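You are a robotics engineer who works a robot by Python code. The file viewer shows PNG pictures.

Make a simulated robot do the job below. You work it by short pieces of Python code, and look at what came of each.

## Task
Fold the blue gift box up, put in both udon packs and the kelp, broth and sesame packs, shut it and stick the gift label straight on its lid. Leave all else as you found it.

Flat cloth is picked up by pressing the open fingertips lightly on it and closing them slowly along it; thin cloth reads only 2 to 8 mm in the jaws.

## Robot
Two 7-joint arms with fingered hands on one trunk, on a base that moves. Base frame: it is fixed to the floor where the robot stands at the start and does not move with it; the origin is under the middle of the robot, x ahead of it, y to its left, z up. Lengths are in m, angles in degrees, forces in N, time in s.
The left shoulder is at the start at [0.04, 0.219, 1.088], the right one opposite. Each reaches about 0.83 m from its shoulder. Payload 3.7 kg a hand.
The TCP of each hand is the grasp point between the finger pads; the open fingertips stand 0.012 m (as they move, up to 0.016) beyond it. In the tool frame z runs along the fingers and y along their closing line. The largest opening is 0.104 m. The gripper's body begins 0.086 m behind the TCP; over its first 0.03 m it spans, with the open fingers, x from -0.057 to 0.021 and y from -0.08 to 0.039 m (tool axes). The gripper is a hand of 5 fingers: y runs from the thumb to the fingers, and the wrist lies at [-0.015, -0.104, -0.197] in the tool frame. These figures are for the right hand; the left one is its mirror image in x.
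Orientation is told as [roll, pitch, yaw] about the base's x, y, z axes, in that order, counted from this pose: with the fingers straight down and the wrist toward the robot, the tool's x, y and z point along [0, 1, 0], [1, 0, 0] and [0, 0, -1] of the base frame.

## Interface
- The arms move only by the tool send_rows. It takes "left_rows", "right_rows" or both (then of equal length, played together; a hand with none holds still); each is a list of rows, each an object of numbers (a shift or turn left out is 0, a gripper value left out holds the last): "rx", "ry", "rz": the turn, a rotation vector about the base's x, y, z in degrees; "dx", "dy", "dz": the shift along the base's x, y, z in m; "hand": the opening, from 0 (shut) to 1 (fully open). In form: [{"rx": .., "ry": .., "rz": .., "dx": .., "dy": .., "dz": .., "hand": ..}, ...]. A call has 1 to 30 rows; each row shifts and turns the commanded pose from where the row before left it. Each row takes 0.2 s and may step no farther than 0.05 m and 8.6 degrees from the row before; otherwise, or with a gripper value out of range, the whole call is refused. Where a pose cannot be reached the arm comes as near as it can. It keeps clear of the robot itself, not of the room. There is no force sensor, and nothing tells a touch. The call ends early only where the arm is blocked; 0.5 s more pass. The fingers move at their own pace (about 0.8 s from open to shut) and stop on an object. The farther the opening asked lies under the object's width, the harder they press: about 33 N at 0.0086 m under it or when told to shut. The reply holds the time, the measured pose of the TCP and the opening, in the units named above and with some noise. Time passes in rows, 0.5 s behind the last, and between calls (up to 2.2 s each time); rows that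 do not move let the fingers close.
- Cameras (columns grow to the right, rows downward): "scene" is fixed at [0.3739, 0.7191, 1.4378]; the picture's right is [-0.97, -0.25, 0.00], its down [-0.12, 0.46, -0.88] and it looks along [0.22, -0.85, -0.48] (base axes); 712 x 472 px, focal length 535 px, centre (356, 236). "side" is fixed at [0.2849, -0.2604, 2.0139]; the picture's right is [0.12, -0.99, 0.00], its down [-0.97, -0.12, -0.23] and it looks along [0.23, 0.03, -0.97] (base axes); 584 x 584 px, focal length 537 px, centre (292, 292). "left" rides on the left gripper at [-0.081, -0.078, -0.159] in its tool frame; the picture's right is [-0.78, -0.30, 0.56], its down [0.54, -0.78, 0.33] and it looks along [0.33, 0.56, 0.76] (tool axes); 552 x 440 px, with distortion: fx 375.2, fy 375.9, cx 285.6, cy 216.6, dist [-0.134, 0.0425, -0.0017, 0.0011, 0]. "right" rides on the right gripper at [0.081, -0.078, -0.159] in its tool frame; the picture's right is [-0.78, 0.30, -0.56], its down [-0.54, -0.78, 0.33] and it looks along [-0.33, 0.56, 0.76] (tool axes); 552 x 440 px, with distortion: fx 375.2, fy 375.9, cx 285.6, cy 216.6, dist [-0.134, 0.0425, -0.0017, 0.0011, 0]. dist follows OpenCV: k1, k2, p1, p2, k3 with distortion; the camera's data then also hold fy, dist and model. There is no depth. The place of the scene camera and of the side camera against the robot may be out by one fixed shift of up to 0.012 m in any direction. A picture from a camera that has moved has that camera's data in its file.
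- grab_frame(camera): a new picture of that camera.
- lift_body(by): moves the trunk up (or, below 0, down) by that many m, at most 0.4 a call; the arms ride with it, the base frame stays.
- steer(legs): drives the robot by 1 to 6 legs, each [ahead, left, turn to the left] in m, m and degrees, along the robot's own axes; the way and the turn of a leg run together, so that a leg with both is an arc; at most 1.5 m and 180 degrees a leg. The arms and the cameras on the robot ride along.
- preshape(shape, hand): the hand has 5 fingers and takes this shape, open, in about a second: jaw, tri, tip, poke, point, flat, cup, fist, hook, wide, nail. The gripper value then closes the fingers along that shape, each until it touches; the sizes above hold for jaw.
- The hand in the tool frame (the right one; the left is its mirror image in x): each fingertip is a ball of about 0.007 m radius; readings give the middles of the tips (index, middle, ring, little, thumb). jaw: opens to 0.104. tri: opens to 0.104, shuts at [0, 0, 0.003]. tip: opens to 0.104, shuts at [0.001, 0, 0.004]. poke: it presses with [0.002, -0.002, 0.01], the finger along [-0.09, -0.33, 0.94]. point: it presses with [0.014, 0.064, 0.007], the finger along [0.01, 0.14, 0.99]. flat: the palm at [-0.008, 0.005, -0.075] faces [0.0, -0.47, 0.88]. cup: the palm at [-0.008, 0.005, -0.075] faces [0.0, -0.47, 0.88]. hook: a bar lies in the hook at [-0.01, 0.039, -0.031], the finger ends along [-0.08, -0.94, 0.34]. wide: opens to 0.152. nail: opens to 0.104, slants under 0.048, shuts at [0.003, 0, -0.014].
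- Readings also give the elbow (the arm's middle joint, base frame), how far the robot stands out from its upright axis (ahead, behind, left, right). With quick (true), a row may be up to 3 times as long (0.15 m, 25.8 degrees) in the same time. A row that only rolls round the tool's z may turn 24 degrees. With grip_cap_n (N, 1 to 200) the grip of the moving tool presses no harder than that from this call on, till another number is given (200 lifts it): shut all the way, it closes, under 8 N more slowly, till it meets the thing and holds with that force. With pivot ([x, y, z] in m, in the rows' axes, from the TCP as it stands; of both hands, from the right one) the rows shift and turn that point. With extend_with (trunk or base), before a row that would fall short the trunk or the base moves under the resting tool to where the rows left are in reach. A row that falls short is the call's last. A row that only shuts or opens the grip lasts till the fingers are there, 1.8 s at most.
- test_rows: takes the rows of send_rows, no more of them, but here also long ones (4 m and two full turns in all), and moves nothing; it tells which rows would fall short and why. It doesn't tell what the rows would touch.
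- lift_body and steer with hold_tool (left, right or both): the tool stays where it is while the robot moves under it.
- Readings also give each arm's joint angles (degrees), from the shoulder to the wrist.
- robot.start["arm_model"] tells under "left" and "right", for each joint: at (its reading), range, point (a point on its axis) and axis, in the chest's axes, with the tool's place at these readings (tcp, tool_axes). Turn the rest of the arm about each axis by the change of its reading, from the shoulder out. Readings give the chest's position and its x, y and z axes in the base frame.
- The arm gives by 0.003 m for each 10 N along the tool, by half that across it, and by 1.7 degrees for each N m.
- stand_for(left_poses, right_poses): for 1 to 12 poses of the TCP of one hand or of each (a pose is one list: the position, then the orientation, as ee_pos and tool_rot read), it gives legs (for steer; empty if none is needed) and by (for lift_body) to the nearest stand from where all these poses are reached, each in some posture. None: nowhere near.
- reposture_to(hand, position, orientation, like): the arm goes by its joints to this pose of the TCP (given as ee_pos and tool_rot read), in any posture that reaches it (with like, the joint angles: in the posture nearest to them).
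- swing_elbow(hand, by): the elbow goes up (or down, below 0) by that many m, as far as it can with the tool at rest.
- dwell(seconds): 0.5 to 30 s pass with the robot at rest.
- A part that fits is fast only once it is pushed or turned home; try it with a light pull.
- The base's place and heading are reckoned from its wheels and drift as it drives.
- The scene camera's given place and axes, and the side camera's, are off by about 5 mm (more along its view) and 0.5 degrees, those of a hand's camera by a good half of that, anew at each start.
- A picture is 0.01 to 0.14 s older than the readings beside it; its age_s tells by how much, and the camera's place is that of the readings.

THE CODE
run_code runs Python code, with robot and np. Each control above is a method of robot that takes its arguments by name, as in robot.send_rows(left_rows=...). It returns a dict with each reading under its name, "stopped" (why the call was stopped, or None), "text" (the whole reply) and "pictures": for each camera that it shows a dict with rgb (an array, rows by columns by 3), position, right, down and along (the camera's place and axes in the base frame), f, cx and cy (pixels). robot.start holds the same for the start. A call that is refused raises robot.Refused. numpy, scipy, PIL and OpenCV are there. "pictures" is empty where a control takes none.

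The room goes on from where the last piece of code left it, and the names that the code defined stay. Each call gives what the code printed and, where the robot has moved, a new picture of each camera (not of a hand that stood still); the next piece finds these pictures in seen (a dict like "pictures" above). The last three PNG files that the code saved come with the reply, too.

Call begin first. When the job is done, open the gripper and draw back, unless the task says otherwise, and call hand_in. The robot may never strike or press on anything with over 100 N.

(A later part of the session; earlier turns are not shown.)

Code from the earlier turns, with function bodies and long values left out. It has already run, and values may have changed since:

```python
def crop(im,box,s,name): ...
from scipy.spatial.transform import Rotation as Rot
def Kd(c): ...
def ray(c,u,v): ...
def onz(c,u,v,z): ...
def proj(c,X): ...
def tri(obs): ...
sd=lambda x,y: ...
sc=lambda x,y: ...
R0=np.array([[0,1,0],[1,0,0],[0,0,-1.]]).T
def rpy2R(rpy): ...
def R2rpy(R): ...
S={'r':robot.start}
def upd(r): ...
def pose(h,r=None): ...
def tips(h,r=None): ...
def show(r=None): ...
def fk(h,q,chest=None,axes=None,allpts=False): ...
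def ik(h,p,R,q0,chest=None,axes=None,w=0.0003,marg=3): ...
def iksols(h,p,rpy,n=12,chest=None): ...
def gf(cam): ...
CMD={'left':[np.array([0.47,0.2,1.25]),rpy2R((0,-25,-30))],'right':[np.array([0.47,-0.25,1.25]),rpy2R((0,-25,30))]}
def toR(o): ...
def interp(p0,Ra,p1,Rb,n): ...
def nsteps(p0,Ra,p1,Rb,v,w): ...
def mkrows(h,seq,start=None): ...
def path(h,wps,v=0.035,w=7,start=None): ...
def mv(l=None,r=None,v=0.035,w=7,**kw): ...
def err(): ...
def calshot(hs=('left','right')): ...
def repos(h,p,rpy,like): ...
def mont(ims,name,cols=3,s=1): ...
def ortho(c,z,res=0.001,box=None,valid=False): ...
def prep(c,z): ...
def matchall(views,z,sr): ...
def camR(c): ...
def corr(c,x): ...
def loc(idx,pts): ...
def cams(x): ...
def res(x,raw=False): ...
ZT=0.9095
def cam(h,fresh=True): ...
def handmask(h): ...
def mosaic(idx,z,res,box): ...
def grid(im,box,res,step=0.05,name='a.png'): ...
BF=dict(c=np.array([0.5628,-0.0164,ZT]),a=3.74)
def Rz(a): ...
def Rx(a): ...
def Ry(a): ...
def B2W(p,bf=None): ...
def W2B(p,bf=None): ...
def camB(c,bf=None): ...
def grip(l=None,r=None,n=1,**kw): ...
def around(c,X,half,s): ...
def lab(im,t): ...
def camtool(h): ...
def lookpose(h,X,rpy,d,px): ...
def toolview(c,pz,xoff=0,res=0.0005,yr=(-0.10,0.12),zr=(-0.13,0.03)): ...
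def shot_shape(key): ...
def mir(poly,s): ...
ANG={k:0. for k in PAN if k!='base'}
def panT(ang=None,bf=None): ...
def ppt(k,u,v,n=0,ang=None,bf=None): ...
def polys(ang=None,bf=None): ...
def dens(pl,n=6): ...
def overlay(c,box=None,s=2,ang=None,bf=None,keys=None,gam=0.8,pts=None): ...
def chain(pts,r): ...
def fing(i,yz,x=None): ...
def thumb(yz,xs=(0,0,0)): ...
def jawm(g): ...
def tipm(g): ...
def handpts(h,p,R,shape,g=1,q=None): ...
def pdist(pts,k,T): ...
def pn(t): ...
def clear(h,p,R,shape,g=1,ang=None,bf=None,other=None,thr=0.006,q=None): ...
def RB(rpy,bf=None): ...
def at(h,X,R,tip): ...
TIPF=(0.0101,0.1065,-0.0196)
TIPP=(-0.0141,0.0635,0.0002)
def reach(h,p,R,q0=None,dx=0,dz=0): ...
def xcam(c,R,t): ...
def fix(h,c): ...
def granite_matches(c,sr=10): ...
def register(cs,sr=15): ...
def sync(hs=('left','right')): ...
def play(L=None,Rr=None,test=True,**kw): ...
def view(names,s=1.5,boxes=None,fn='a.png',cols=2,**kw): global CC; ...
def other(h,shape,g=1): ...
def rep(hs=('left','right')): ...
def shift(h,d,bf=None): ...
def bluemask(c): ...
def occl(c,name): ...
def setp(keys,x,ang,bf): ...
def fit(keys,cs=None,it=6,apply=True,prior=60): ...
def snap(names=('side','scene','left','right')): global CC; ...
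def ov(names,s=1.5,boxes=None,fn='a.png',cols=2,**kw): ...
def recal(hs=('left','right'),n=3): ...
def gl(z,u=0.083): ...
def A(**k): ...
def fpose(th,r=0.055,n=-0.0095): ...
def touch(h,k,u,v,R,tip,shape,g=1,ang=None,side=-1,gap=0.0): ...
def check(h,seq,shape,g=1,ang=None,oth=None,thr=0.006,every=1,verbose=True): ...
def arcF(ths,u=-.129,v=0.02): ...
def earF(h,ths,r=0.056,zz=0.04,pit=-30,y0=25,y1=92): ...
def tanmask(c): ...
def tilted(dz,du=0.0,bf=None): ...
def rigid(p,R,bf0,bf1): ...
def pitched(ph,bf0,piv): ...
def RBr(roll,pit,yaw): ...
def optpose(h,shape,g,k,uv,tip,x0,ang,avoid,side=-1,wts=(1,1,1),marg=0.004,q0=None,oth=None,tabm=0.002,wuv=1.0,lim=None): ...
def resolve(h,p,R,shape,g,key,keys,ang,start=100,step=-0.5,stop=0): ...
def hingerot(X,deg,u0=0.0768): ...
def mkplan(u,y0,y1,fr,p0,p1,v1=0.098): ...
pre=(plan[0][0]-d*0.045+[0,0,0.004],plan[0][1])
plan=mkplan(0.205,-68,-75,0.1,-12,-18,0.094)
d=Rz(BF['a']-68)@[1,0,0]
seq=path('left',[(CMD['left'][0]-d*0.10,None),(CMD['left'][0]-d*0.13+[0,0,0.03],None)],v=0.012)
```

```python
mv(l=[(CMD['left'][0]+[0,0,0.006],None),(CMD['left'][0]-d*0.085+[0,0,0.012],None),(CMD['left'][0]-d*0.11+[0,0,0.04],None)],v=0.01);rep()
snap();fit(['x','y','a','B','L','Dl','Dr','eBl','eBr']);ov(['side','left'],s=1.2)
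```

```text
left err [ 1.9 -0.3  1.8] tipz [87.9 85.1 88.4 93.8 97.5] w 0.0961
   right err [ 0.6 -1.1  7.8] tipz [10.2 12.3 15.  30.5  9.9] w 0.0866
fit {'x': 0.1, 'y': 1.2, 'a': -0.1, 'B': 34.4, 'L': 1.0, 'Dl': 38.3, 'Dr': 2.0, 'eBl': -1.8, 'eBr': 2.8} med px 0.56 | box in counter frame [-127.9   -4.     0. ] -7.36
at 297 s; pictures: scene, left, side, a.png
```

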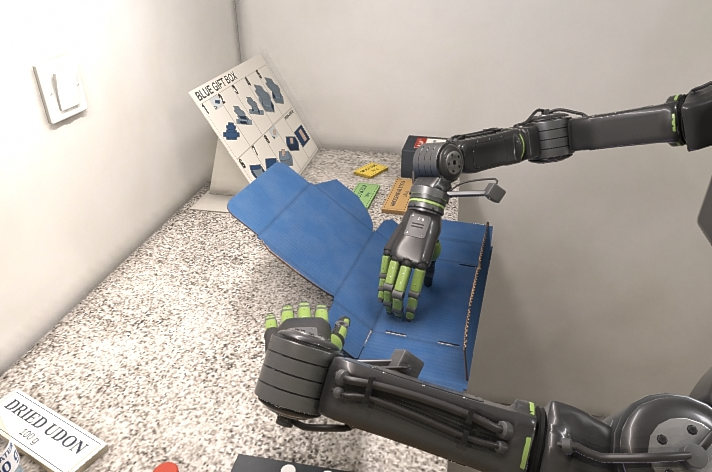

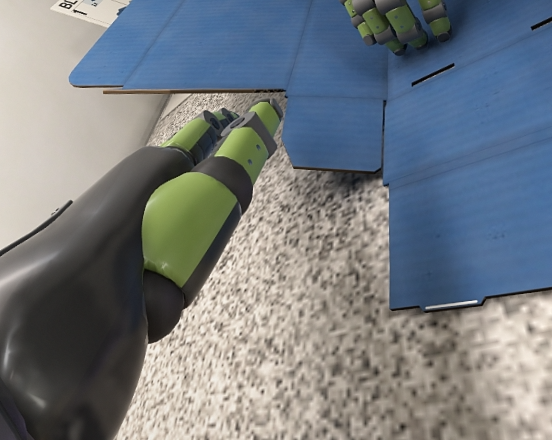

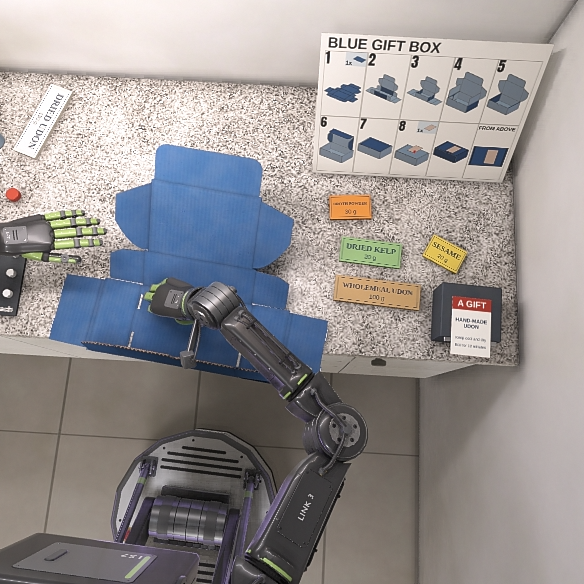

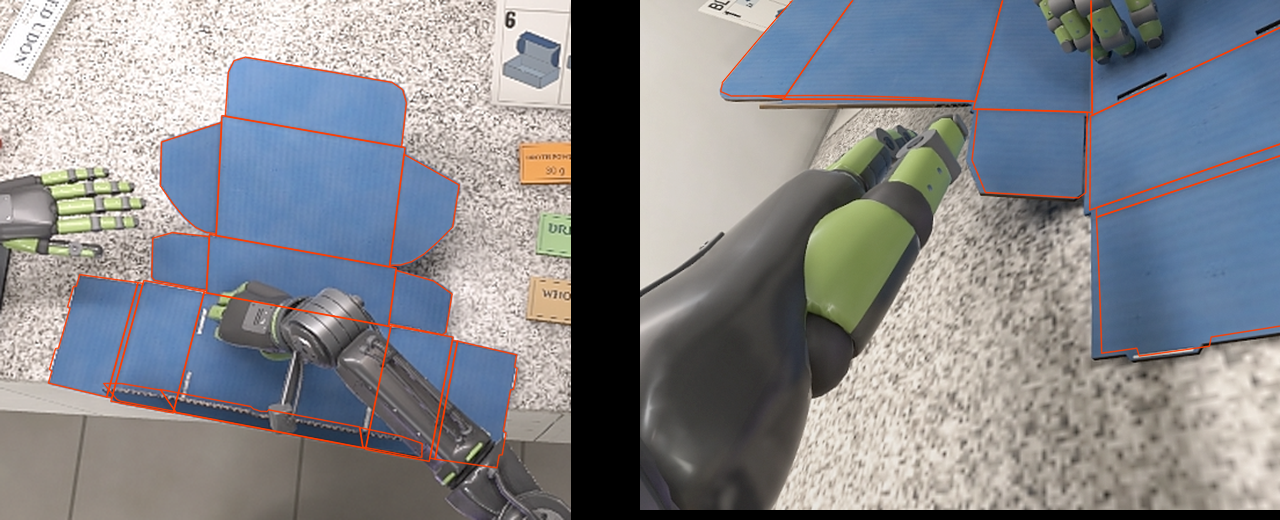

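```python
ANG.update(L=0,Dr=0,eBl=0,eBr=0)
pin=(ppt('F',-.0768-0.048,-0.085),RB((0,3,8)))
seq=path('right',[shift('right',(0,0,0.03)),shift('right',(-0.02,-0.03,0.11))+(0.4,),(pin[0]+[0.008,0,0.075],pin[1]),pin],v=0.02)
check('right',seq[3:],'jaw',0.4,thr=0.012)
play(Rr=seq);grip(r=0.0,grip_cap_n=12);rep()
mv(r=(CMD['right'][0]+Rz(BF['a'])@[0.045,0.005,0],Rz(3)@CMD['right'][1]),v=0.006)
BF['c']=B2W((0.033,0.012,0));BF['a']+=7
grip(r=0.35,n=2);mv(r=shift('right',(0.005,0,0.07)),v=0.02)
snap();fit(['x','y','a'],it=8);fit(['x','y','a','B'])
```

```text
right n 19 ik err 0.0 q end [ 68.  44. -77. 130.  43. -89.  75.] {}
   left err [ 2.2 -0.2  1.4] tipz [87.5 84.7 88.  93.4 97.1] w 0.0961
   right err [ 0.   2.1 -1.7] tipz [42.2 41.4 44.4 57.9 43.9] w 0.0
fit {'x': 13.0, 'y': -8.9, 'a': -7.6} med px 0.84 | box in counter frame [-81.4  -6.2   0. ] -7.93
fit {'x': -0.9, 'y': -0.3, 'a': 0.1, 'B': 32.1} med px 0.44 | box in counter frame [-82.3  -6.4   0. ] -7.79
at 309 s; pictures: scene, right, side
```

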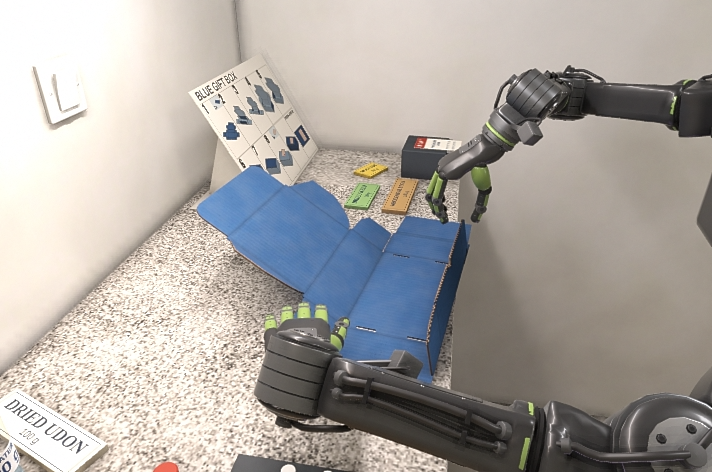

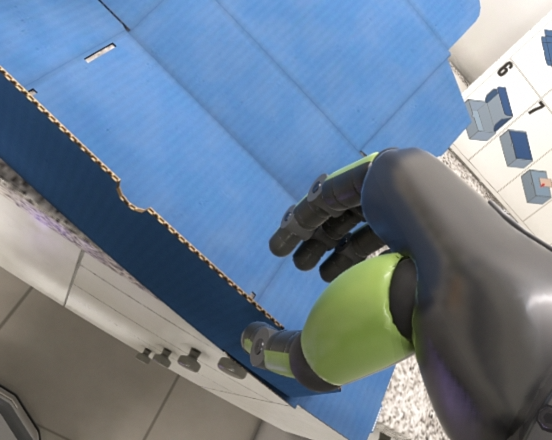

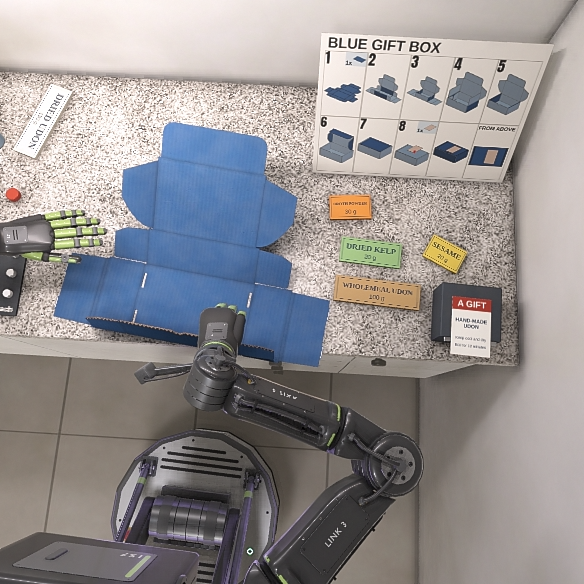

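```python
def touchm(h,k,u,v,R,tip,shape,g,ang,keys,side=-1,d0=0.12):
    T=panT(ang);nrm=T[k][0][:,2]*side;X=T[k][0]@[u,v,0]+T[k][1]
    p,_=at(h,X,R,tip);pts,rs,tag=handpts(h,p,R,shape,g);d=d0
    for i in range(80):
        ds=[(pdist(pts+nrm*d,kk,T)-rs) for kk in keys];c=min(x.min() for x in ds)
        if c<0.0003 or d<-0.03: break
        d-=c
    j=int(np.argmin([x.min() for x in ds]))
    return (p+nrm*d,R),d,keys[j],pn(tag[ds[j].argmin()])
def wristd(h,p,R,dx=0):
    s=1 if h=='left' else -1
    return np.linalg.norm(p+R@[0.015*s,-0.104,-0.197]-(np.array(S['r']['chest position'])+[0.039+dx,0.219*s,0]))
for shape,tip in(('point',TIPP),):
 for t in(35,50,70,90,110,135):
  out=[]
  for roll in(0,25,50):
    for pit in(-40,-25,-10):
      for yaw in(-70,-85,-100):
        R=Rz(BF['a']+yaw)@Ry(pit)@R0;ax=Rz(BF['a']+yaw)@[1,0,0];R=Rot.from_rotvec(ax*np.radians(roll)).as_matrix()@R
        w,d,k,part=touchm('left','L',0.175,0.098,R,tip,shape,1,A(B=t),['B','L','eBl','Dl'])
        pts,rs,_=handpts('left',*w,shape)
        if d<0.016 and (pts[:,2]-rs).min()>ZT+0.004: out.append((roll,pit,yaw,k,part,round(wristd('left',*w),2)))
  print(shape,t,[' '.join(map(str,o)) for o in out])
```

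```text
point 35 []
point 50 ['0 -40 -100 L i1 0.76']
point 70 ['0 -40 -85 L i1 0.67', '0 -40 -100 L i1 0.72', '0 -25 -85 L i1 0.65', '0 -25 -100 L i1 0.71', '25 -40 -100 L i1 0.71']
point 90 ['0 -40 -85 L i2 0.63', '0 -40 -100 L i2 0.69', '0 -25 -70 Dl i1 0.55', '0 -25 -85 L i2 0.61', '0 -25 -100 L i2 0.67', '0 -10 -70 Dl th2 0.55', '0 -10 -85 L i2 0.6', '0 -10 -100 L i2 0.65', '25 -40 -85 Dl i1 0.61', '25 -40 -100 L i1 0.67', '25 -25 -100 L i1 0.63', '50 -40 -100 Dl i1 0.65']
point 110 ['0 -40 -70 L i2 0.53', '0 -40 -85 L i2 0.6', '0 -40 -100 L i2 0.66', '0 -25 -70 L i2 0.52', '0 -25 -85 L i2 0.58', '0 -25 -100 L i2 0.64', '0 -10 -70 L i2 0.52', '0 -10 -85 L i2 0.57', '0 -10 -100 L i2 0.62', '25 -40 -70 L i1 0.51', '25 -40 -85 L i1 0.57', '25 -40 -100 L i2 0.64', '25 -25 -70 L i1 0.48', '25 -25 -85 L i1 0.53', '25 -25 -100 L i2 0.59', '25 -10 -70 L i0 0.45', '25 -10 -85 L i0 0.5', '25 -10 -100 L i2 0.55', '50 -40 -85 L i1 0.56', '50 -40 -100 L i1 0.62', '50 -25 -100 L i1 0.56']
point 135 ['0 -40 -70 L i2 0.5', '0 -40 -85 L i2 0.57', '0 -40 -100 eBl th1 0.63', '0 -25 -70 L i2 0.49', '0 -25 -85 L i2 0.55', '0 -25 -100 L i2 0.6', '0 -10 -70 L i2 0.48', '0 -10 -85 L i2 0.54', '0 -10 -100 L i2 0.59', '25 -40 -70 L i2 0.48', '25 -40 -85 L i2 0.54', '25 -40 -100 eBl th1 0.61', '25 -25 -70 L i2 0.44', '25 -25 -85 L i2 0.5', '25 -25 -100 L i2 0.56', '25 -10 -70 L i2 0.41', '25 -10 -85 L i2 0.46', '25 -10 -100 L i2 0.52', '50 -40 -70 Dl i1 0.46', '50 -40 -85 L i1 0.52', '50 -40 -100 L i2 0.59', '50 -25 -70 Dl i0 0.41', '50 -25 -85 Dl i1 0.46', '50 -25 -100 L i2 0.52', '50 -10 -70 Dl i0 0.36', '50 -10 -85 L i0 0.41', '50 -10 -100 L i2 0.46']
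at 309 s; pictures: none, as the robot has not moved
```

```python
def Rh(roll,pit,yaw,bf=None):
    a=(bf or BF)['a']+yaw;return Rz(a)@Ry(pit)@Rx(roll)@R0
def Rfl(roll,pit,yaw,bf=None):
    "roll about the flat hand's own finger axis"
    a=(bf or BF)['a']+yaw;return Rz(a)@Ry(pit+28)@Rx(roll)@Ry(-28)@R0
for t in(35,50,70,90,110,135):
  out=[]
  for roll in(0,15,30,45):
    for pit in(-28,-15,0):
      for yaw in(-75,-90,-105):
        w,d,k,part=touchm('left','L',0.20,0.09,Rfl(roll,pit,yaw),TIPF,'flat',1,A(B=t),['B','L','eBl','Dl'])
        pts,rs,_=handpts('left',*w,'flat')
        if d<0.032 and (pts[:,2]-rs).min()>ZT+0.004 and k in 'BL': out.append((roll,pit,yaw,k,part,round(wristd('left',*w),2)))
  print(t,'; '.join(' '.join(map(str,o)) for o in out))
```

```text
35 0 -28 -105 L i2 0.8; 15 -28 -105 L i2 0.78; 30 -28 -105 L m1 0.77
50 0 -28 -90 L i2 0.71; 0 -28 -105 L i2 0.78; 0 -15 -105 L i2 0.76; 0 0 -105 L i2 0.74; 15 -28 -105 L i2 0.76; 15 -15 -90 L i2 0.68; 15 -15 -105 L i2 0.74; 15 0 -105 L i2 0.72; 30 -28 -105 L i2 0.74; 30 -15 -90 L i2 0.67; 30 -15 -105 L m1 0.73; 30 0 -90 L m1 0.66; 30 0 -105 L m1 0.71; 45 -28 -105 L m1 0.73; 45 -15 -90 L m1 0.66; 45 -15 -105 L m1 0.72; 45 0 -105 L m1 0.7
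70 0 -28 -105 L i2 0.74; 0 -15 -105 L i2 0.73; 0 0 -105 L i2 0.71; 15 -28 -90 L i2 0.66; 15 -28 -105 L i2 0.73; 15 -15 -90 L i2 0.65; 15 -15 -105 L i2 0.71; 15 0 -105 L i2 0.69; 30 -28 -90 L i2 0.65; 30 -28 -105 L i2 0.71; 30 -15 -90 L i2 0.63; 30 -15 -105 L i2 0.69; 30 0 -90 L i2 0.63; 30 0 -105 L i2 0.68; 45 -28 -105 L i2 0.7; 45 -15 -90 L i2 0.62; 45 -15 -105 L i2 0.68; 45 0 -90 L m1 0.61; 45 0 -105 L m1 0.66
90 0 -28 -105 L i2 0.7; 0 -15 -105 L i2 0.69; 0 0 -105 L i2 0.67; 15 -28 -105 L i2 0.69; 15 -15 -105 L i2 0.67; 15 0 -105 L i2 0.65; 30 -28 -90 L i2 0.61; 30 -28 -105 L i2 0.67; 30 -15 -90 L i2 0.6; 30 -15 -105 L i2 0.66; 30 0 -105 L i2 0.64; 45 -28 -105 L i2 0.66; 45 -15 -105 L i2 0.64; 45 0 -90 L i2 0.57
110 0 -28 -105 L i2 0.66; 0 -15 -90 L i2 0.58; 0 -15 -105 L i2 0.64; 0 0 -90 L i2 0.57; 0 0 -105 L i2 0.62; 15 -28 -105 L i2 0.65; 15 -15 -90 L i2 0.57; 15 -15 -105 L i2 0.63; 15 0 -90 L i2 0.56; 15 0 -105 L i2 0.61; 30 -28 -105 L i2 0.63; 30 -15 -90 L i2 0.56; 30 -15 -105 L i2 0.62; 30 0 -90 L i2 0.54; 30 0 -105 L i2 0.59; 45 -28 -105 L i2 0.62; 45 -15 -90 L i2 0.54; 45 -15 -105 L i2 0.6; 45 0 -90 L i2 0.53; 45 0 -105 L i2 0.58
135 0 -28 -90 L i2 0.55; 0 -28 -105 L i2 0.61; 0 -15 -90 L i2 0.53; 0 -15 -105 L i2 0.59; 0 0 -90 L i2 0.52; 0 0 -105 L i2 0.57; 15 -28 -90 L i2 0.54; 15 -28 -105 L i2 0.6; 15 -15 -90 L i2 0.52; 15 -15 -105 L i2 0.58; 15 0 -90 L i2 0.5; 15 0 -105 L i2 0.56; 30 -28 -105 L i2 0.59; 30 -15 -90 L i2 0.51; 30 -15 -105 L i2 0.57; 30 0 -75 L i2 0.44; 30 0 -90 L i2 0.49; 45 -28 -105 L i2 0.58; 45 -15 -90 L i2 0.5; 45 -15 -105 L i2 0.56; 45 0 -75 L i2 0.43; 45 0 -90 L i2 0.48
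at 309 s; pictures: none, as the robot has not moved
```

```python
def maxB(h,w,shape,g):
    pts,rs,tag=handpts(h,*w,shape,g)
    for t in range(90,145):
        T=panT(A(B=t,L=4))
        if min((pdist(pts,k,T)-rs).min() for k in('B','L'))<0.001: return t
def minF(h,w,shape,g):
    pts,rs,tag=handpts(h,*w,shape,g)
    for t in range(40,106):
        if (pdist(pts,'F',panT(A(F=t)))-rs).min()<0: return t
    return 105
for yaw in(30,50,70,90):
  for tilt in(0,15,25):
    for g in(0.6,):
      for u in(-0.03,-0.015,0):
        w=(B2W((u,0.04,0.014)),Rh(-tilt,0,yaw));pts=handpts('right',*w,'jaw',g)[0]
        print(yaw,tilt,g,u,'maxB',maxB('right',w,'jaw',g),'F',minF('right',w,'jaw',g),end=' | ')
      print()
for pit in(-20,-30):
    for u in(-0.02,-0.005):
        w=(B2W((u,0.06,0.014)),Rh(0,pit,10));print(pit,u,maxB('right',w,'jaw',.1),minF('right',w,'jaw',.1))
print(W2B(Rh(-15,0,90)@[0,0,-1]+BF['c']))
```

```text
30 0 0.6 -0.03 maxB 114 F 85 | 30 0 0.6 -0.015 maxB 107 F 99 | 30 0 0.6 0 maxB 99 F 105 | 
30 15 0.6 -0.03 maxB 117 F 79 | 30 15 0.6 -0.015 maxB 111 F 93 | 30 15 0.6 0 maxB 104 F 105 | 
30 25 0.6 -0.03 maxB 120 F 74 | 30 25 0.6 -0.015 maxB 114 F 89 | 30 25 0.6 0 maxB 107 F 101 | 
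50 0 0.6 -0.03 maxB 112 F 94 | 50 0 0.6 -0.015 maxB 105 F 105 | 50 0 0.6 0 maxB 96 F 105 | 
50 15 0.6 -0.03 maxB 118 F 85 | 50 15 0.6 -0.015 maxB 112 F 96 | 50 15 0.6 0 maxB 105 F 105 | 
50 25 0.6 -0.03 maxB 122 F 78 | 50 25 0.6 -0.015 maxB 116 F 89 | 50 25 0.6 0 maxB 109 F 101 | 
70 0 0.6 -0.03 maxB 109 F 104 | 70 0 0.6 -0.015 maxB 106 F 105 | 70 0 0.6 0 maxB 97 F 105 | 
70 15 0.6 -0.03 maxB 120 F 91 | 70 15 0.6 -0.015 maxB 114 F 102 | 70 15 0.6 0 maxB 107 F 105 | 
70 25 0.6 -0.03 maxB 125 F 81 | 70 25 0.6 -0.015 maxB 120 F 92 | 70 25 0.6 0 maxB 114 F 104 | 
90 0 0.6 -0.03 maxB 100 F 105 | 90 0 0.6 -0.015 maxB 97 F 105 | 90 0 0.6 0 maxB 93 F 105 | 
90 15 0.6 -0.03 maxB 113 F 99 | 90 15 0.6 -0.015 maxB 110 F 105 | 90 15 0.6 0 maxB 106 F 105 | 
90 25 0.6 -0.03 maxB 121 F 86 | 90 25 0.6 -0.015 maxB 118 F 97 | 90 25 0.6 0 maxB 114 F 105 | 
-20 -0.02 124 72
-20 -0.005 118 77
-30 -0.02 129 51
-30 -0.005 124 57
[-0.2588  0.      0.9659]
at 309 s; pictures: none, as the robot has not moved
```

```python
mv(l=shift('left',(-0.03,0.02,0.05)),r=(B2W((-0.02,-0.17,0.16)),RB((0,0,25))),v=0.025)
def drive(legs,hold=None):
    kw=dict(hold_tool=hold) if hold else {}
    r=upd(robot.steer(legs=legs,**kw));print('base',r['robot x, y, heading'],r['stopped']);recal()
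    register([cam('left'),cam('right'),cam('left'),cam('right')],sr=14)
drive([[0.045,0,0]])
snap();fit(['x','y','a','B']);fit(['x','y','a','B'],cs={k:CC[k] for k in('left','right')},apply=False);fit(['x','y','a','B'],cs={k:CC[k] for k in('side','scene')},apply=False)
def lpose(d,u=0.2,v=0.094):
    return at('left',hingerot(B2W((u,v,0.0095)),d),RB((0.1*min(d,52),np.interp(d,[0,24,60,100],[-12,-18,-18,-8]),np.interp(d,[0,12,56,100],[-68,-68,-77,-90]))),TIPF)
hold=(B2W((-0.03,0.02,0.0125)),Rh(-15,0,70));HR=handpts('right',*hold,'jaw',.7,reach('right',*hold)[0]);print(reach('right',*hold)[:2])
for d in(10,14,30,50,70,85,100,106):
    w=lpose(d);t=resolve('left',*w,'flat',1,'B',['L'],ANG,start=150,step=-1)
    print(d,t,clear('left',*w,'flat',ang=A(B=t),other=HR,thr=0.004),reach('left',*w)[0][3].round())
```

```text
base [-0.0093, 0.0017, 0.1] None
n 104 res mm 0.09 x [0.0006 0.0006 0.0029]
shift at box mm [4.3 4.1 0. ]
fit {'x': -0.5, 'y': -1.5, 'a': 0.2, 'B': 32.2} med px 0.36 | box in counter frame [-82.9  -7.8   0. ] -7.61
fit {'x': 0.1, 'y': -0.3, 'a': -0.1, 'B': 32.2} med px 0.29 | box in counter frame [-82.8  -8.1   0. ] -7.67
fit {'x': -0.0, 'y': 0.2, 'a': 0.0, 'B': 32.1} med px 0.4 | box in counter frame [-82.9  -7.6   0. ] -7.6
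(array([ 56.1776,  29.5505, -67.739 , 111.5369,  46.3564, -67.7637,   3.3092]), np.float64(2.3804655166230104e-07))
10 28 {'L': (-0.8, 'i1'), 'eBl': (3.7, 'th2'), 'Dl': (-0.9, 'i1')} 34.0
14 33 {'L': (-0.0, 'i1'), 'Dl': (-0.1, 'i1')} 36.0
30 50 {'L': (-0.7, 'i1'), 'Dl': (-0.7, 'i1')} 43.0
50 70 {'L': (-1.5, 'i2'), 'Dl': (-3.2, 'th2')} 55.0
70 90 {'L': (-0.3, 'i2'), 'Dl': (-8.0, 'th2')} 64.0
85 104 {'L': (-0.2, 'i2'), 'Dl': (-5.5, 'th2')} 69.0
100 117 {'L': (-1.6, 'i2'), 'Dl': (-0.7, 'i2')} 75.0
106 123 {'L': (-0.4, 'i2'), 'Dl': (0.3, 'i2')} 79.0
at 314 s; pictures: scene, right, left, side
```

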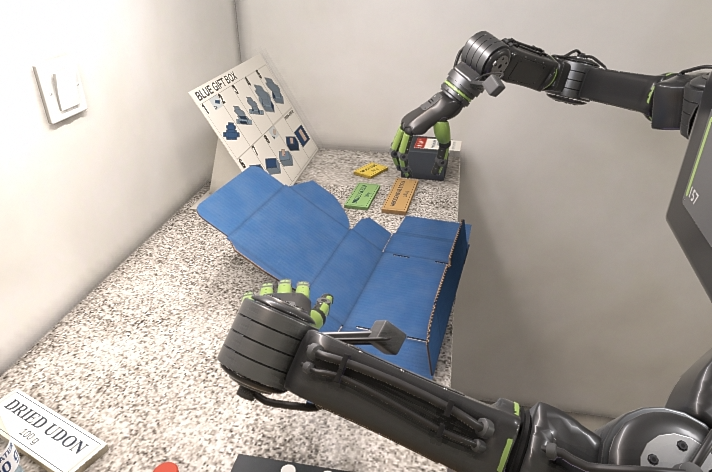

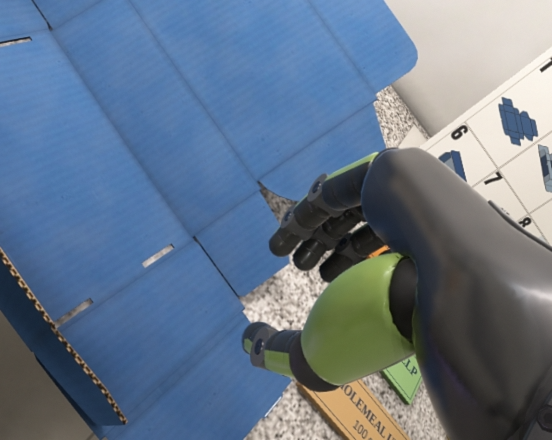

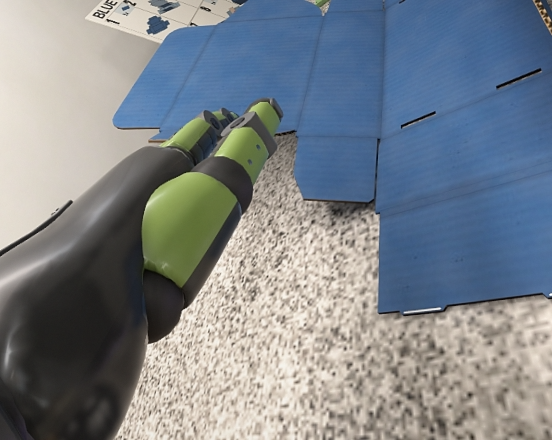

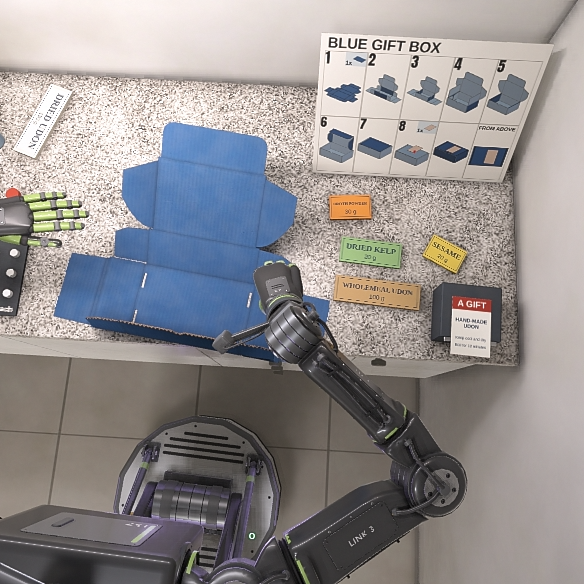

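```python
hold=(B2W((-0.028,0.03,0.0135)),Rh(-14,0,70))
seq=path('right',[(hold[0]+[0,0,0.12],hold[1],0.7),(hold[0]+[0.01,0,0.05],hold[1]),(hold[0]+[0,0,0.008],hold[1])],v=0.025);check('right',seq,'jaw',0.7,thr=0.008)
play(Rr=seq);mv(r=(hold[0]+[0,0,-0.010],None),v=0.004);rep()
w0=lpose(12);d=Rz(BF['a']-68)@[1,0,0]
seq=path('left',[(w0[0]-d*0.10+[0,0,0.04],w0[1]),(w0[0]-d*0.085+[0,0,0.006],w0[1]),w0],v=0.01);w=check('left',seq,'flat',thr=0.004)
if min([v[0] for v in w.values()]+[9])>-2:
    play(L=seq);play(L=path('left',[lpose(d) for d in range(16,71,3)],v=0.008));rep()
    ANG['B']=90;snap();fit(['x','y','a','B','L'],it=8)
```

```text
right n 14 ik err 0.0 q end [ 70.  31. -82. 110.  52. -60.  12.] {'F': (-9.5, 'th0', 13), 'base': (6.9, 'i2', 13)}
   left err [-0.   1.7  0.3] tipz [136.3 133.5 136.8 142.2 145.9] w 0.0961
   right err [-0.9  0.1 12.5] tipz [12.2 15.1 23.1 40.3 12.5] w 0.0735
left n 21 ik err 0.0 q end [ 65.  19. -51.  33. 102. -67. -78.] {'eBl': (-2.8, 'i2', 12), 'L': (1.7, 'i1', 20), 'Dl': (1.7, 'i1', 20)}
at 319 s; pictures: scene, right, side
```

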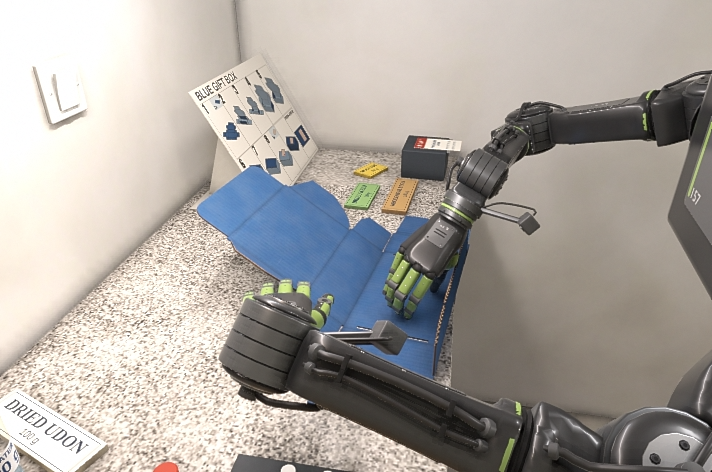

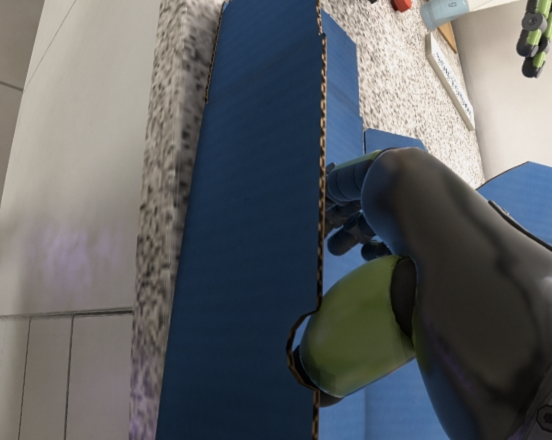

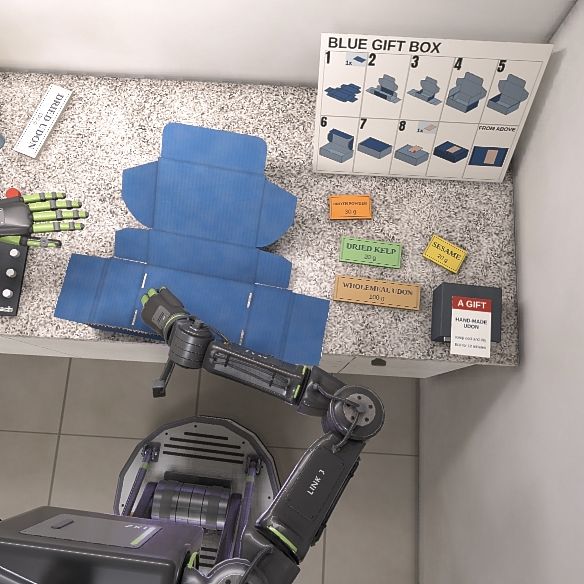

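```python
d=Rz(BF['a']-80)@[1,0,0]
seq=path('left',[(w0[0]-d*0.10+[0,0,0.04],w0[1]),(w0[0]-d*0.085+[0,0,0.008],w0[1]),w0],v=0.01);w=check('left',seq,'flat',thr=0.004)
if min([v[0] for v in w.values()]+[9])>-1:
    play(L=seq);play(L=path('left',[lpose(d) for d in range(16,71,3)],v=0.008));rep()
    ANG['B']=90;snap();fit(['x','y','a','B','L'],it=8)
```

```text
left n 22 ik err 0.0 q end [ 66.  19. -51.  33. 103. -67. -78.] {'L': (1.7, 'i1', 21), 'eBl': (2.6, 'th2', 21), 'Dl': (1.7, 'i1', 21)}
   left err [ 1.7 -0.2 -2.7] tipz [114.7 115.  119.6 126.6 125.8] w 0.0
   right err [ 1.3  1.6 13. ] tipz [12.5 15.6 23.7 40.9 12.9] w 0.0686
fit {'x': -1.0, 'y': 0.1, 'a': 0.2, 'B': 87.9, 'L': 3.7} med px 0.66 | box in counter frame [-83.9  -7.6   0. ] -7.43
at 329 s; pictures: scene, right, left, side
```

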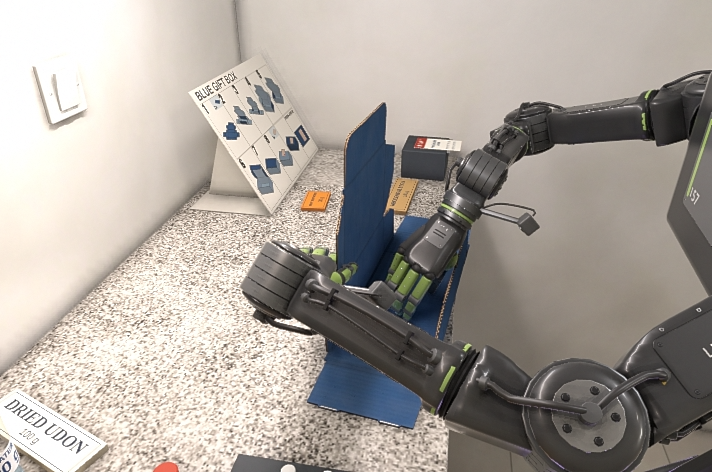

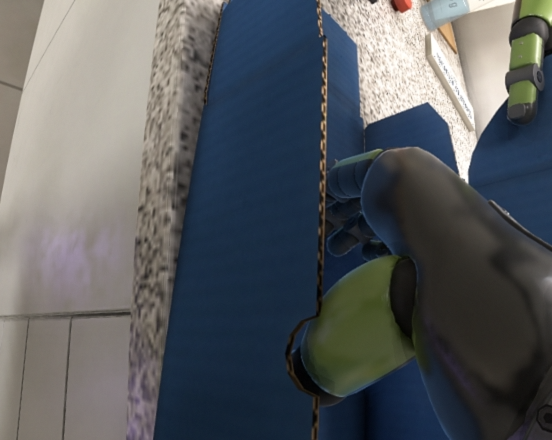

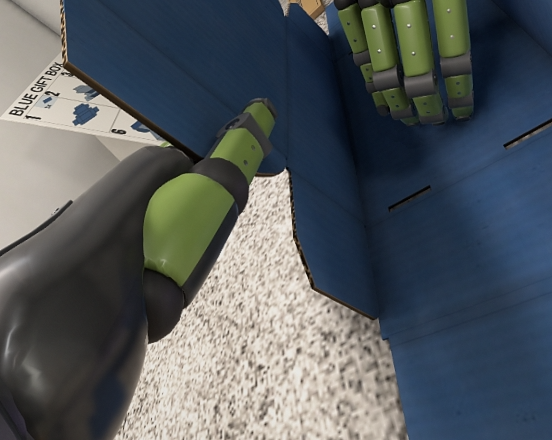

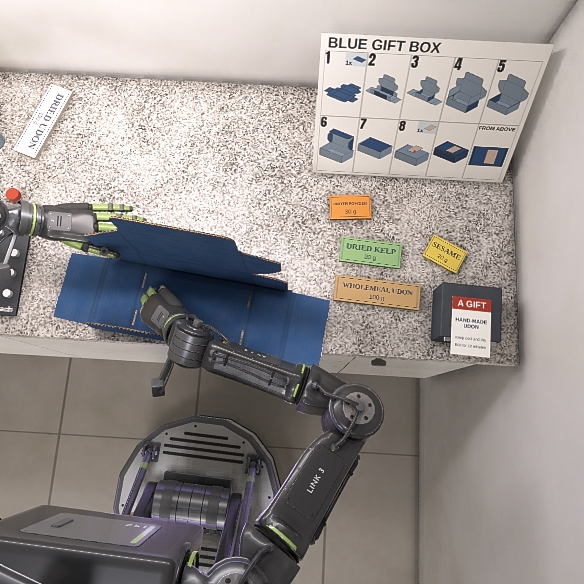

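```python
print(clear('right',*pose('right'),'jaw',.7,ang=A(B=122,L=3,F=90),thr=0.02,q=S['r']['right_joint angles']))
play(L=path('left',[lpose(d) for d in range(73,110,3)],v=0.008));rep()
ANG['B']=123;snap();fit(['x','y','a','B','L'],it=8)
```

```text
{'base': (2.6, 'th2'), 'F': (6.2, 'th0'), 'B': (7.1, 'l1'), 'L': (-11.7, 'wrist'), 'T': (-24.8, 'arm'), 'Dr': (15.9, 'arm'), 'table': (4.8, 'th2')}
   left err [ 1.7 -1.   1. ] tipz [119.5 114.1 119.7 129.8 129.9] w 0.0958
   right err [ 0.6  1.8 12.7] tipz [13.1 15.3 23.4 40.6 13.7] w 0.0686
fit {'x': 0.2, 'y': -0.4, 'a': 0.0, 'B': 120.3, 'L': -1.2} med px 0.56 | box in counter frame [-83.7  -8.    0. ] -7.42
at 332 s; pictures: scene, left, side
```

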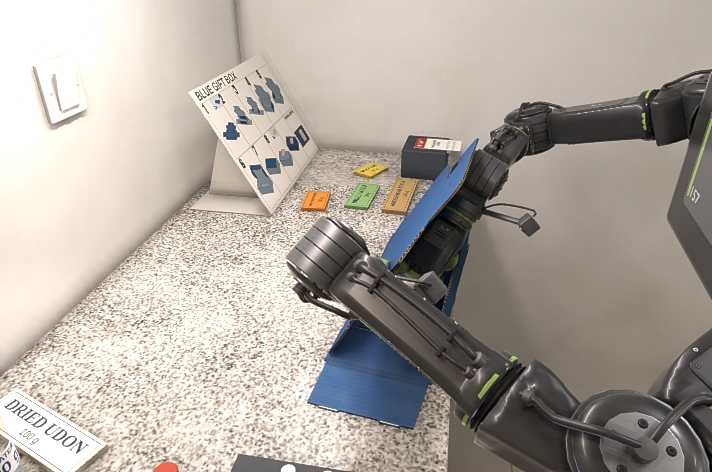

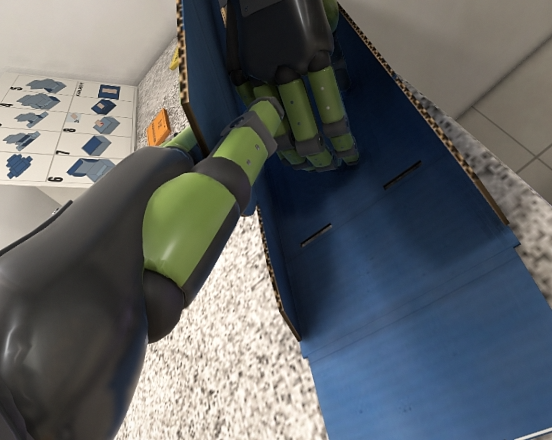

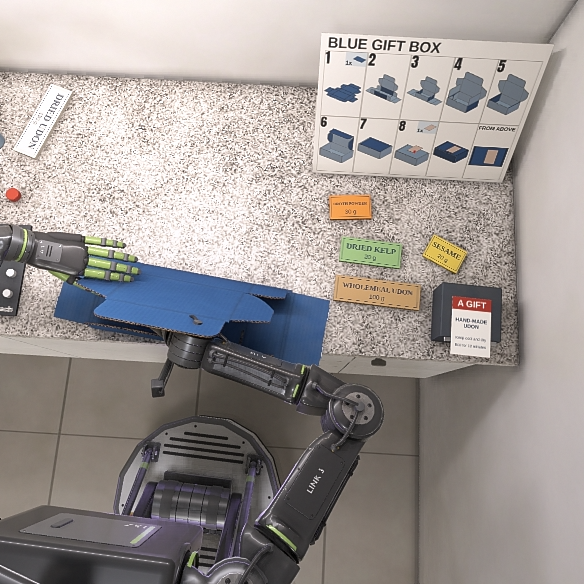

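```python
play(L=path('left',[lpose(d) for d in(111,113,114)],v=0.008));rep()
ANG.update(B=125,L=-7);snap();fit(['B','L'],it=6)
play(L=path('left',[lpose(d) for d in range(110,59,-5)],v=0.012));rep()
ANG.update(B=82,L=0);snap();fit(['x','y','a','B','L','Dl'],it=8)
```

```text
left err [4.5 0.5 2.8] tipz [117.7 112.3 117.6 127.2 129.1] w 0.0958
   right err [-1.9  2.5 10.3] tipz [10.5 12.8 20.9 37.2 11.1] w 0.0684
fit {'B': 121.3, 'L': -2.4} med px 0.83 | box in counter frame [-83.7  -8.    0. ] -7.42
   left err [-1.3  1.1 -0.2] tipz [110.1 110.1 114.2 119.8 116.9] w 0.0002
   right err [ 0.5  2.3 11.6] tipz [11.5 14.1 22.1 38.9 12.7] w 0.0688
fit {'x': -0.4, 'y': 0.8, 'a': 0.5, 'B': 88.5, 'L': 2.8, 'Dl': 1.2} med px 0.6 | box in counter frame [-84.   -7.2   0. ] -6.89
at 336 s; pictures: scene, left, side
```

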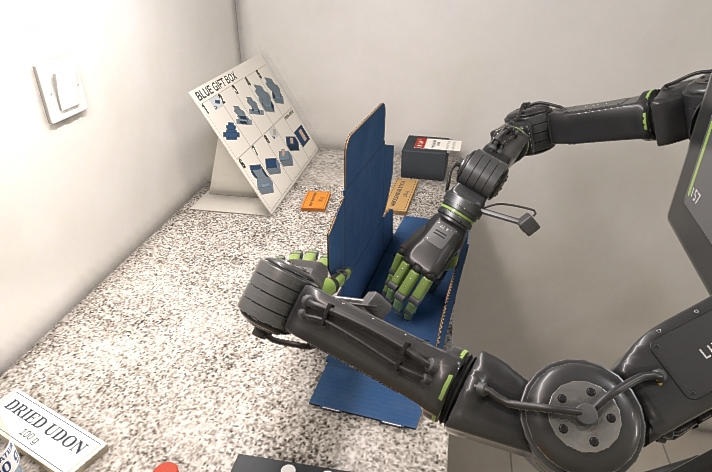

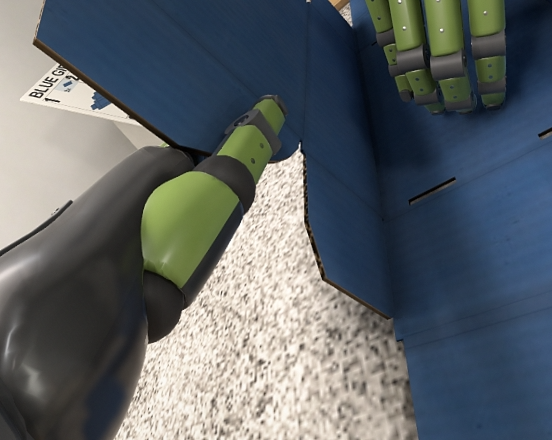

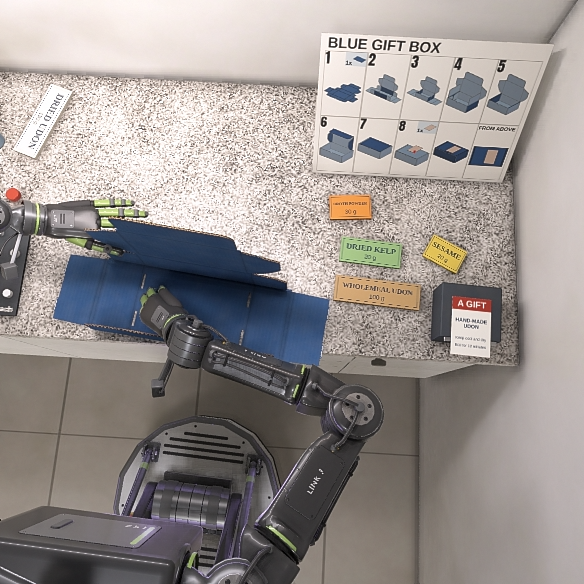

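```python
d=Rz(BF['a']-82)@[1,0,0]
mv(l=[(CMD['left'][0]-d*0.10+[-0.005,0,0.01],None)],v=0.008);rep()
ANG.update(Dl=25);snap();fit(['x','y','a','B','L','Dl','Dr'],it=8);ov(['left','scene'],s=1.2,boxes={'scene':(220,90,520,440)})
```

```text
left err [-0.9 -1.1  0. ] tipz [120.1 120.2 124.4 130.2 127.3] w 0.0002
   right err [ 0.6  2.4 11.6] tipz [11.6 14.2 22.3 39.  12.7] w 0.0689
fit {'x': -0.7, 'y': -0.1, 'a': -0.1, 'B': 85.5, 'L': 0.8, 'Dl': 1.6, 'Dr': -2.5} med px 0.56 | box in counter frame [-84.7  -7.3   0. ] -6.98
at 340 s; pictures: scene, left, side, a.png
```

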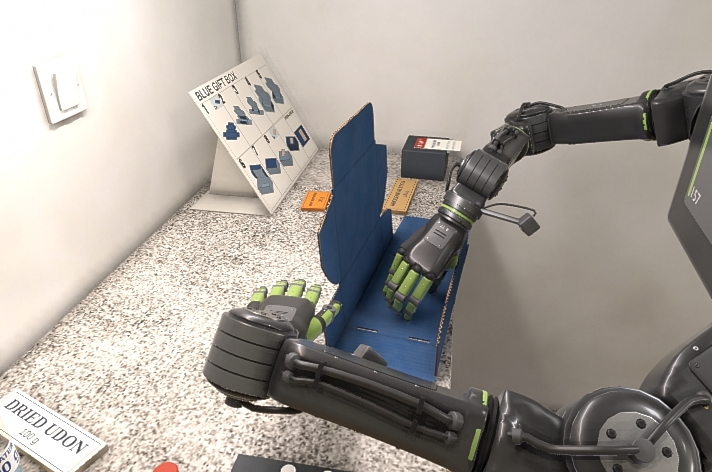

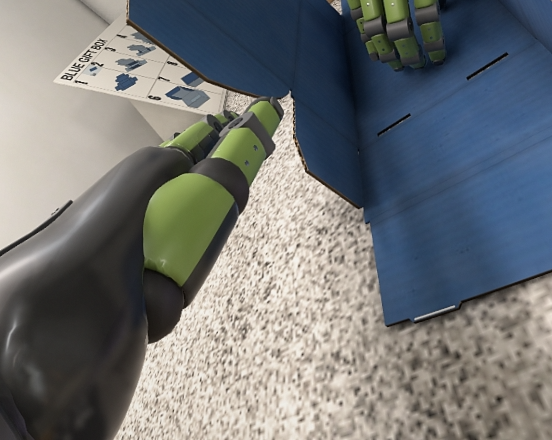

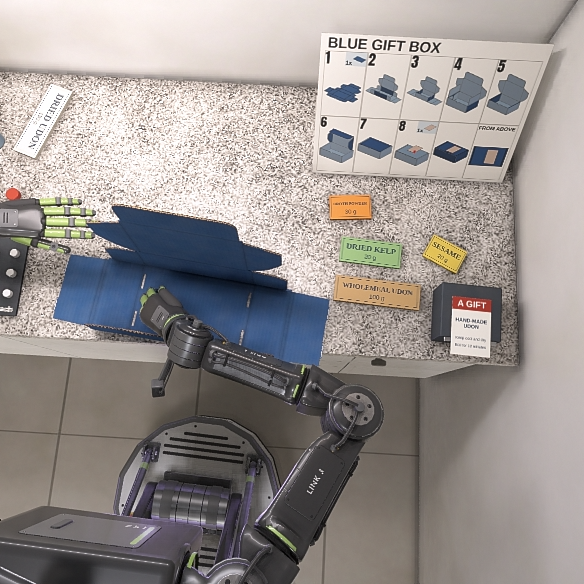

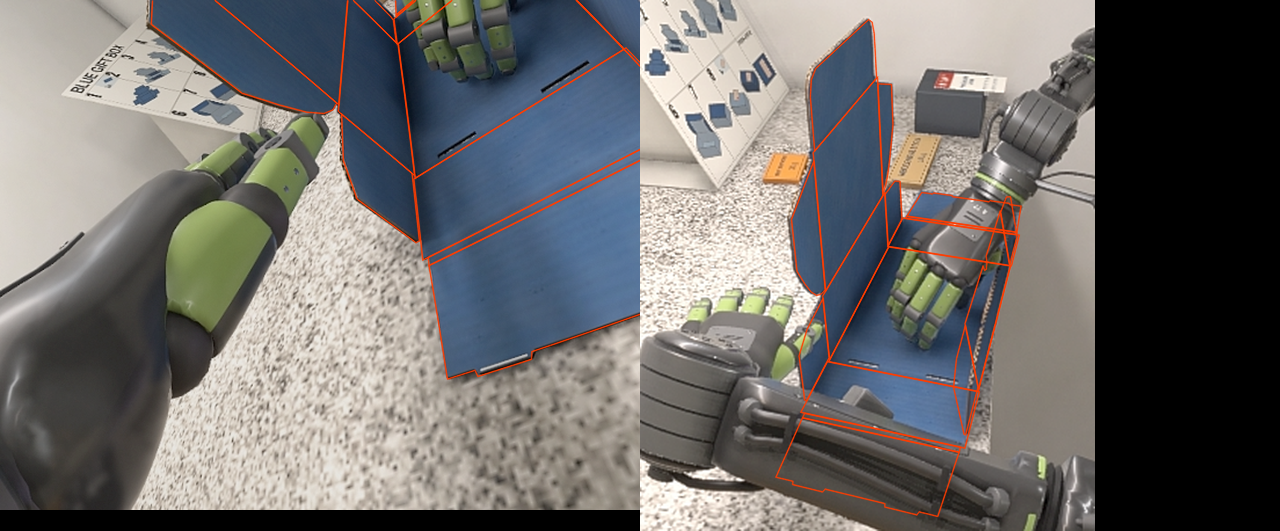

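```python
ANG.update(Dl=1,Dr=0,L=0.5)
mv(r=[shift('right',(0,0,0.012)),shift('right',(0.012,-0.01,0.025))],v=0.005)
mv(l=shift('left',(-0.02,0.03,0.03)))
upd(robot.preshape(shape='point',hand='left'))
hold=(B2W((-0.005,-0.03,0.0135)),Rh(0,0,85))
mv(r=(hold[0]+[0,0,0.012],hold[1],0.85),v=0.015);mv(r=(hold[0]+[0,0,-0.009],None),v=0.005);rep()
ANG['F']=98;snap();fit(['x','y','a','B']);fit(['F'])
def earB(h,ths,r=0.058,zz=0.02,pit=-18,y0=97,y1=65):
    s=1 if h=='left' else -1;k='eB'+h[0]
    return [touch(h,k,.0768+zz,s*(.1175+r),RB((0,pit,-s*np.interp(t,[0,30,130],[y0,y0-8,y1]))),TIPP,'point',ang=A(**{k:t})) for t in ths]
ths=list(range(0,136,7));wp=earB('left',ths)
check('left',wp,'point',ang=[A(eBl=t) for t in ths],thr=0.01)
print([reach('left',*w)[0][3].round() for w in wp[:5]]);ov(['right','scene'],s=1.2,boxes={'scene':(220,90,520,440)})
```

```text
left err [ 0.1 -0.7  0.2] tipz [117.  150.7 157.7 163.  132.9] w 0.0002
   right err [0.5 0.2 8.6] tipz [ 9.2 10.1 12.2 29.4  9.7] w 0.0878
fit {'x': 0.7, 'y': 0.1, 'a': 0.3, 'B': 85.7} med px 0.56 | box in counter frame [-84.   -7.2   0. ] -6.71
fit {'F': 92.4} med px 0.52 | box in counter frame [-84.   -7.2   0. ] -6.71
left n 20 ik err 0.0202 q end [ 56.  48. -67.  93. 103. -41. -44.] {'eBl': (0.0, 'i2', 0)}
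[np.float64(8.0), np.float64(8.0), np.float64(8.0), np.float64(27.0), np.float64(39.0)]
at 346 s; pictures: scene, right, left, side, a.png
```

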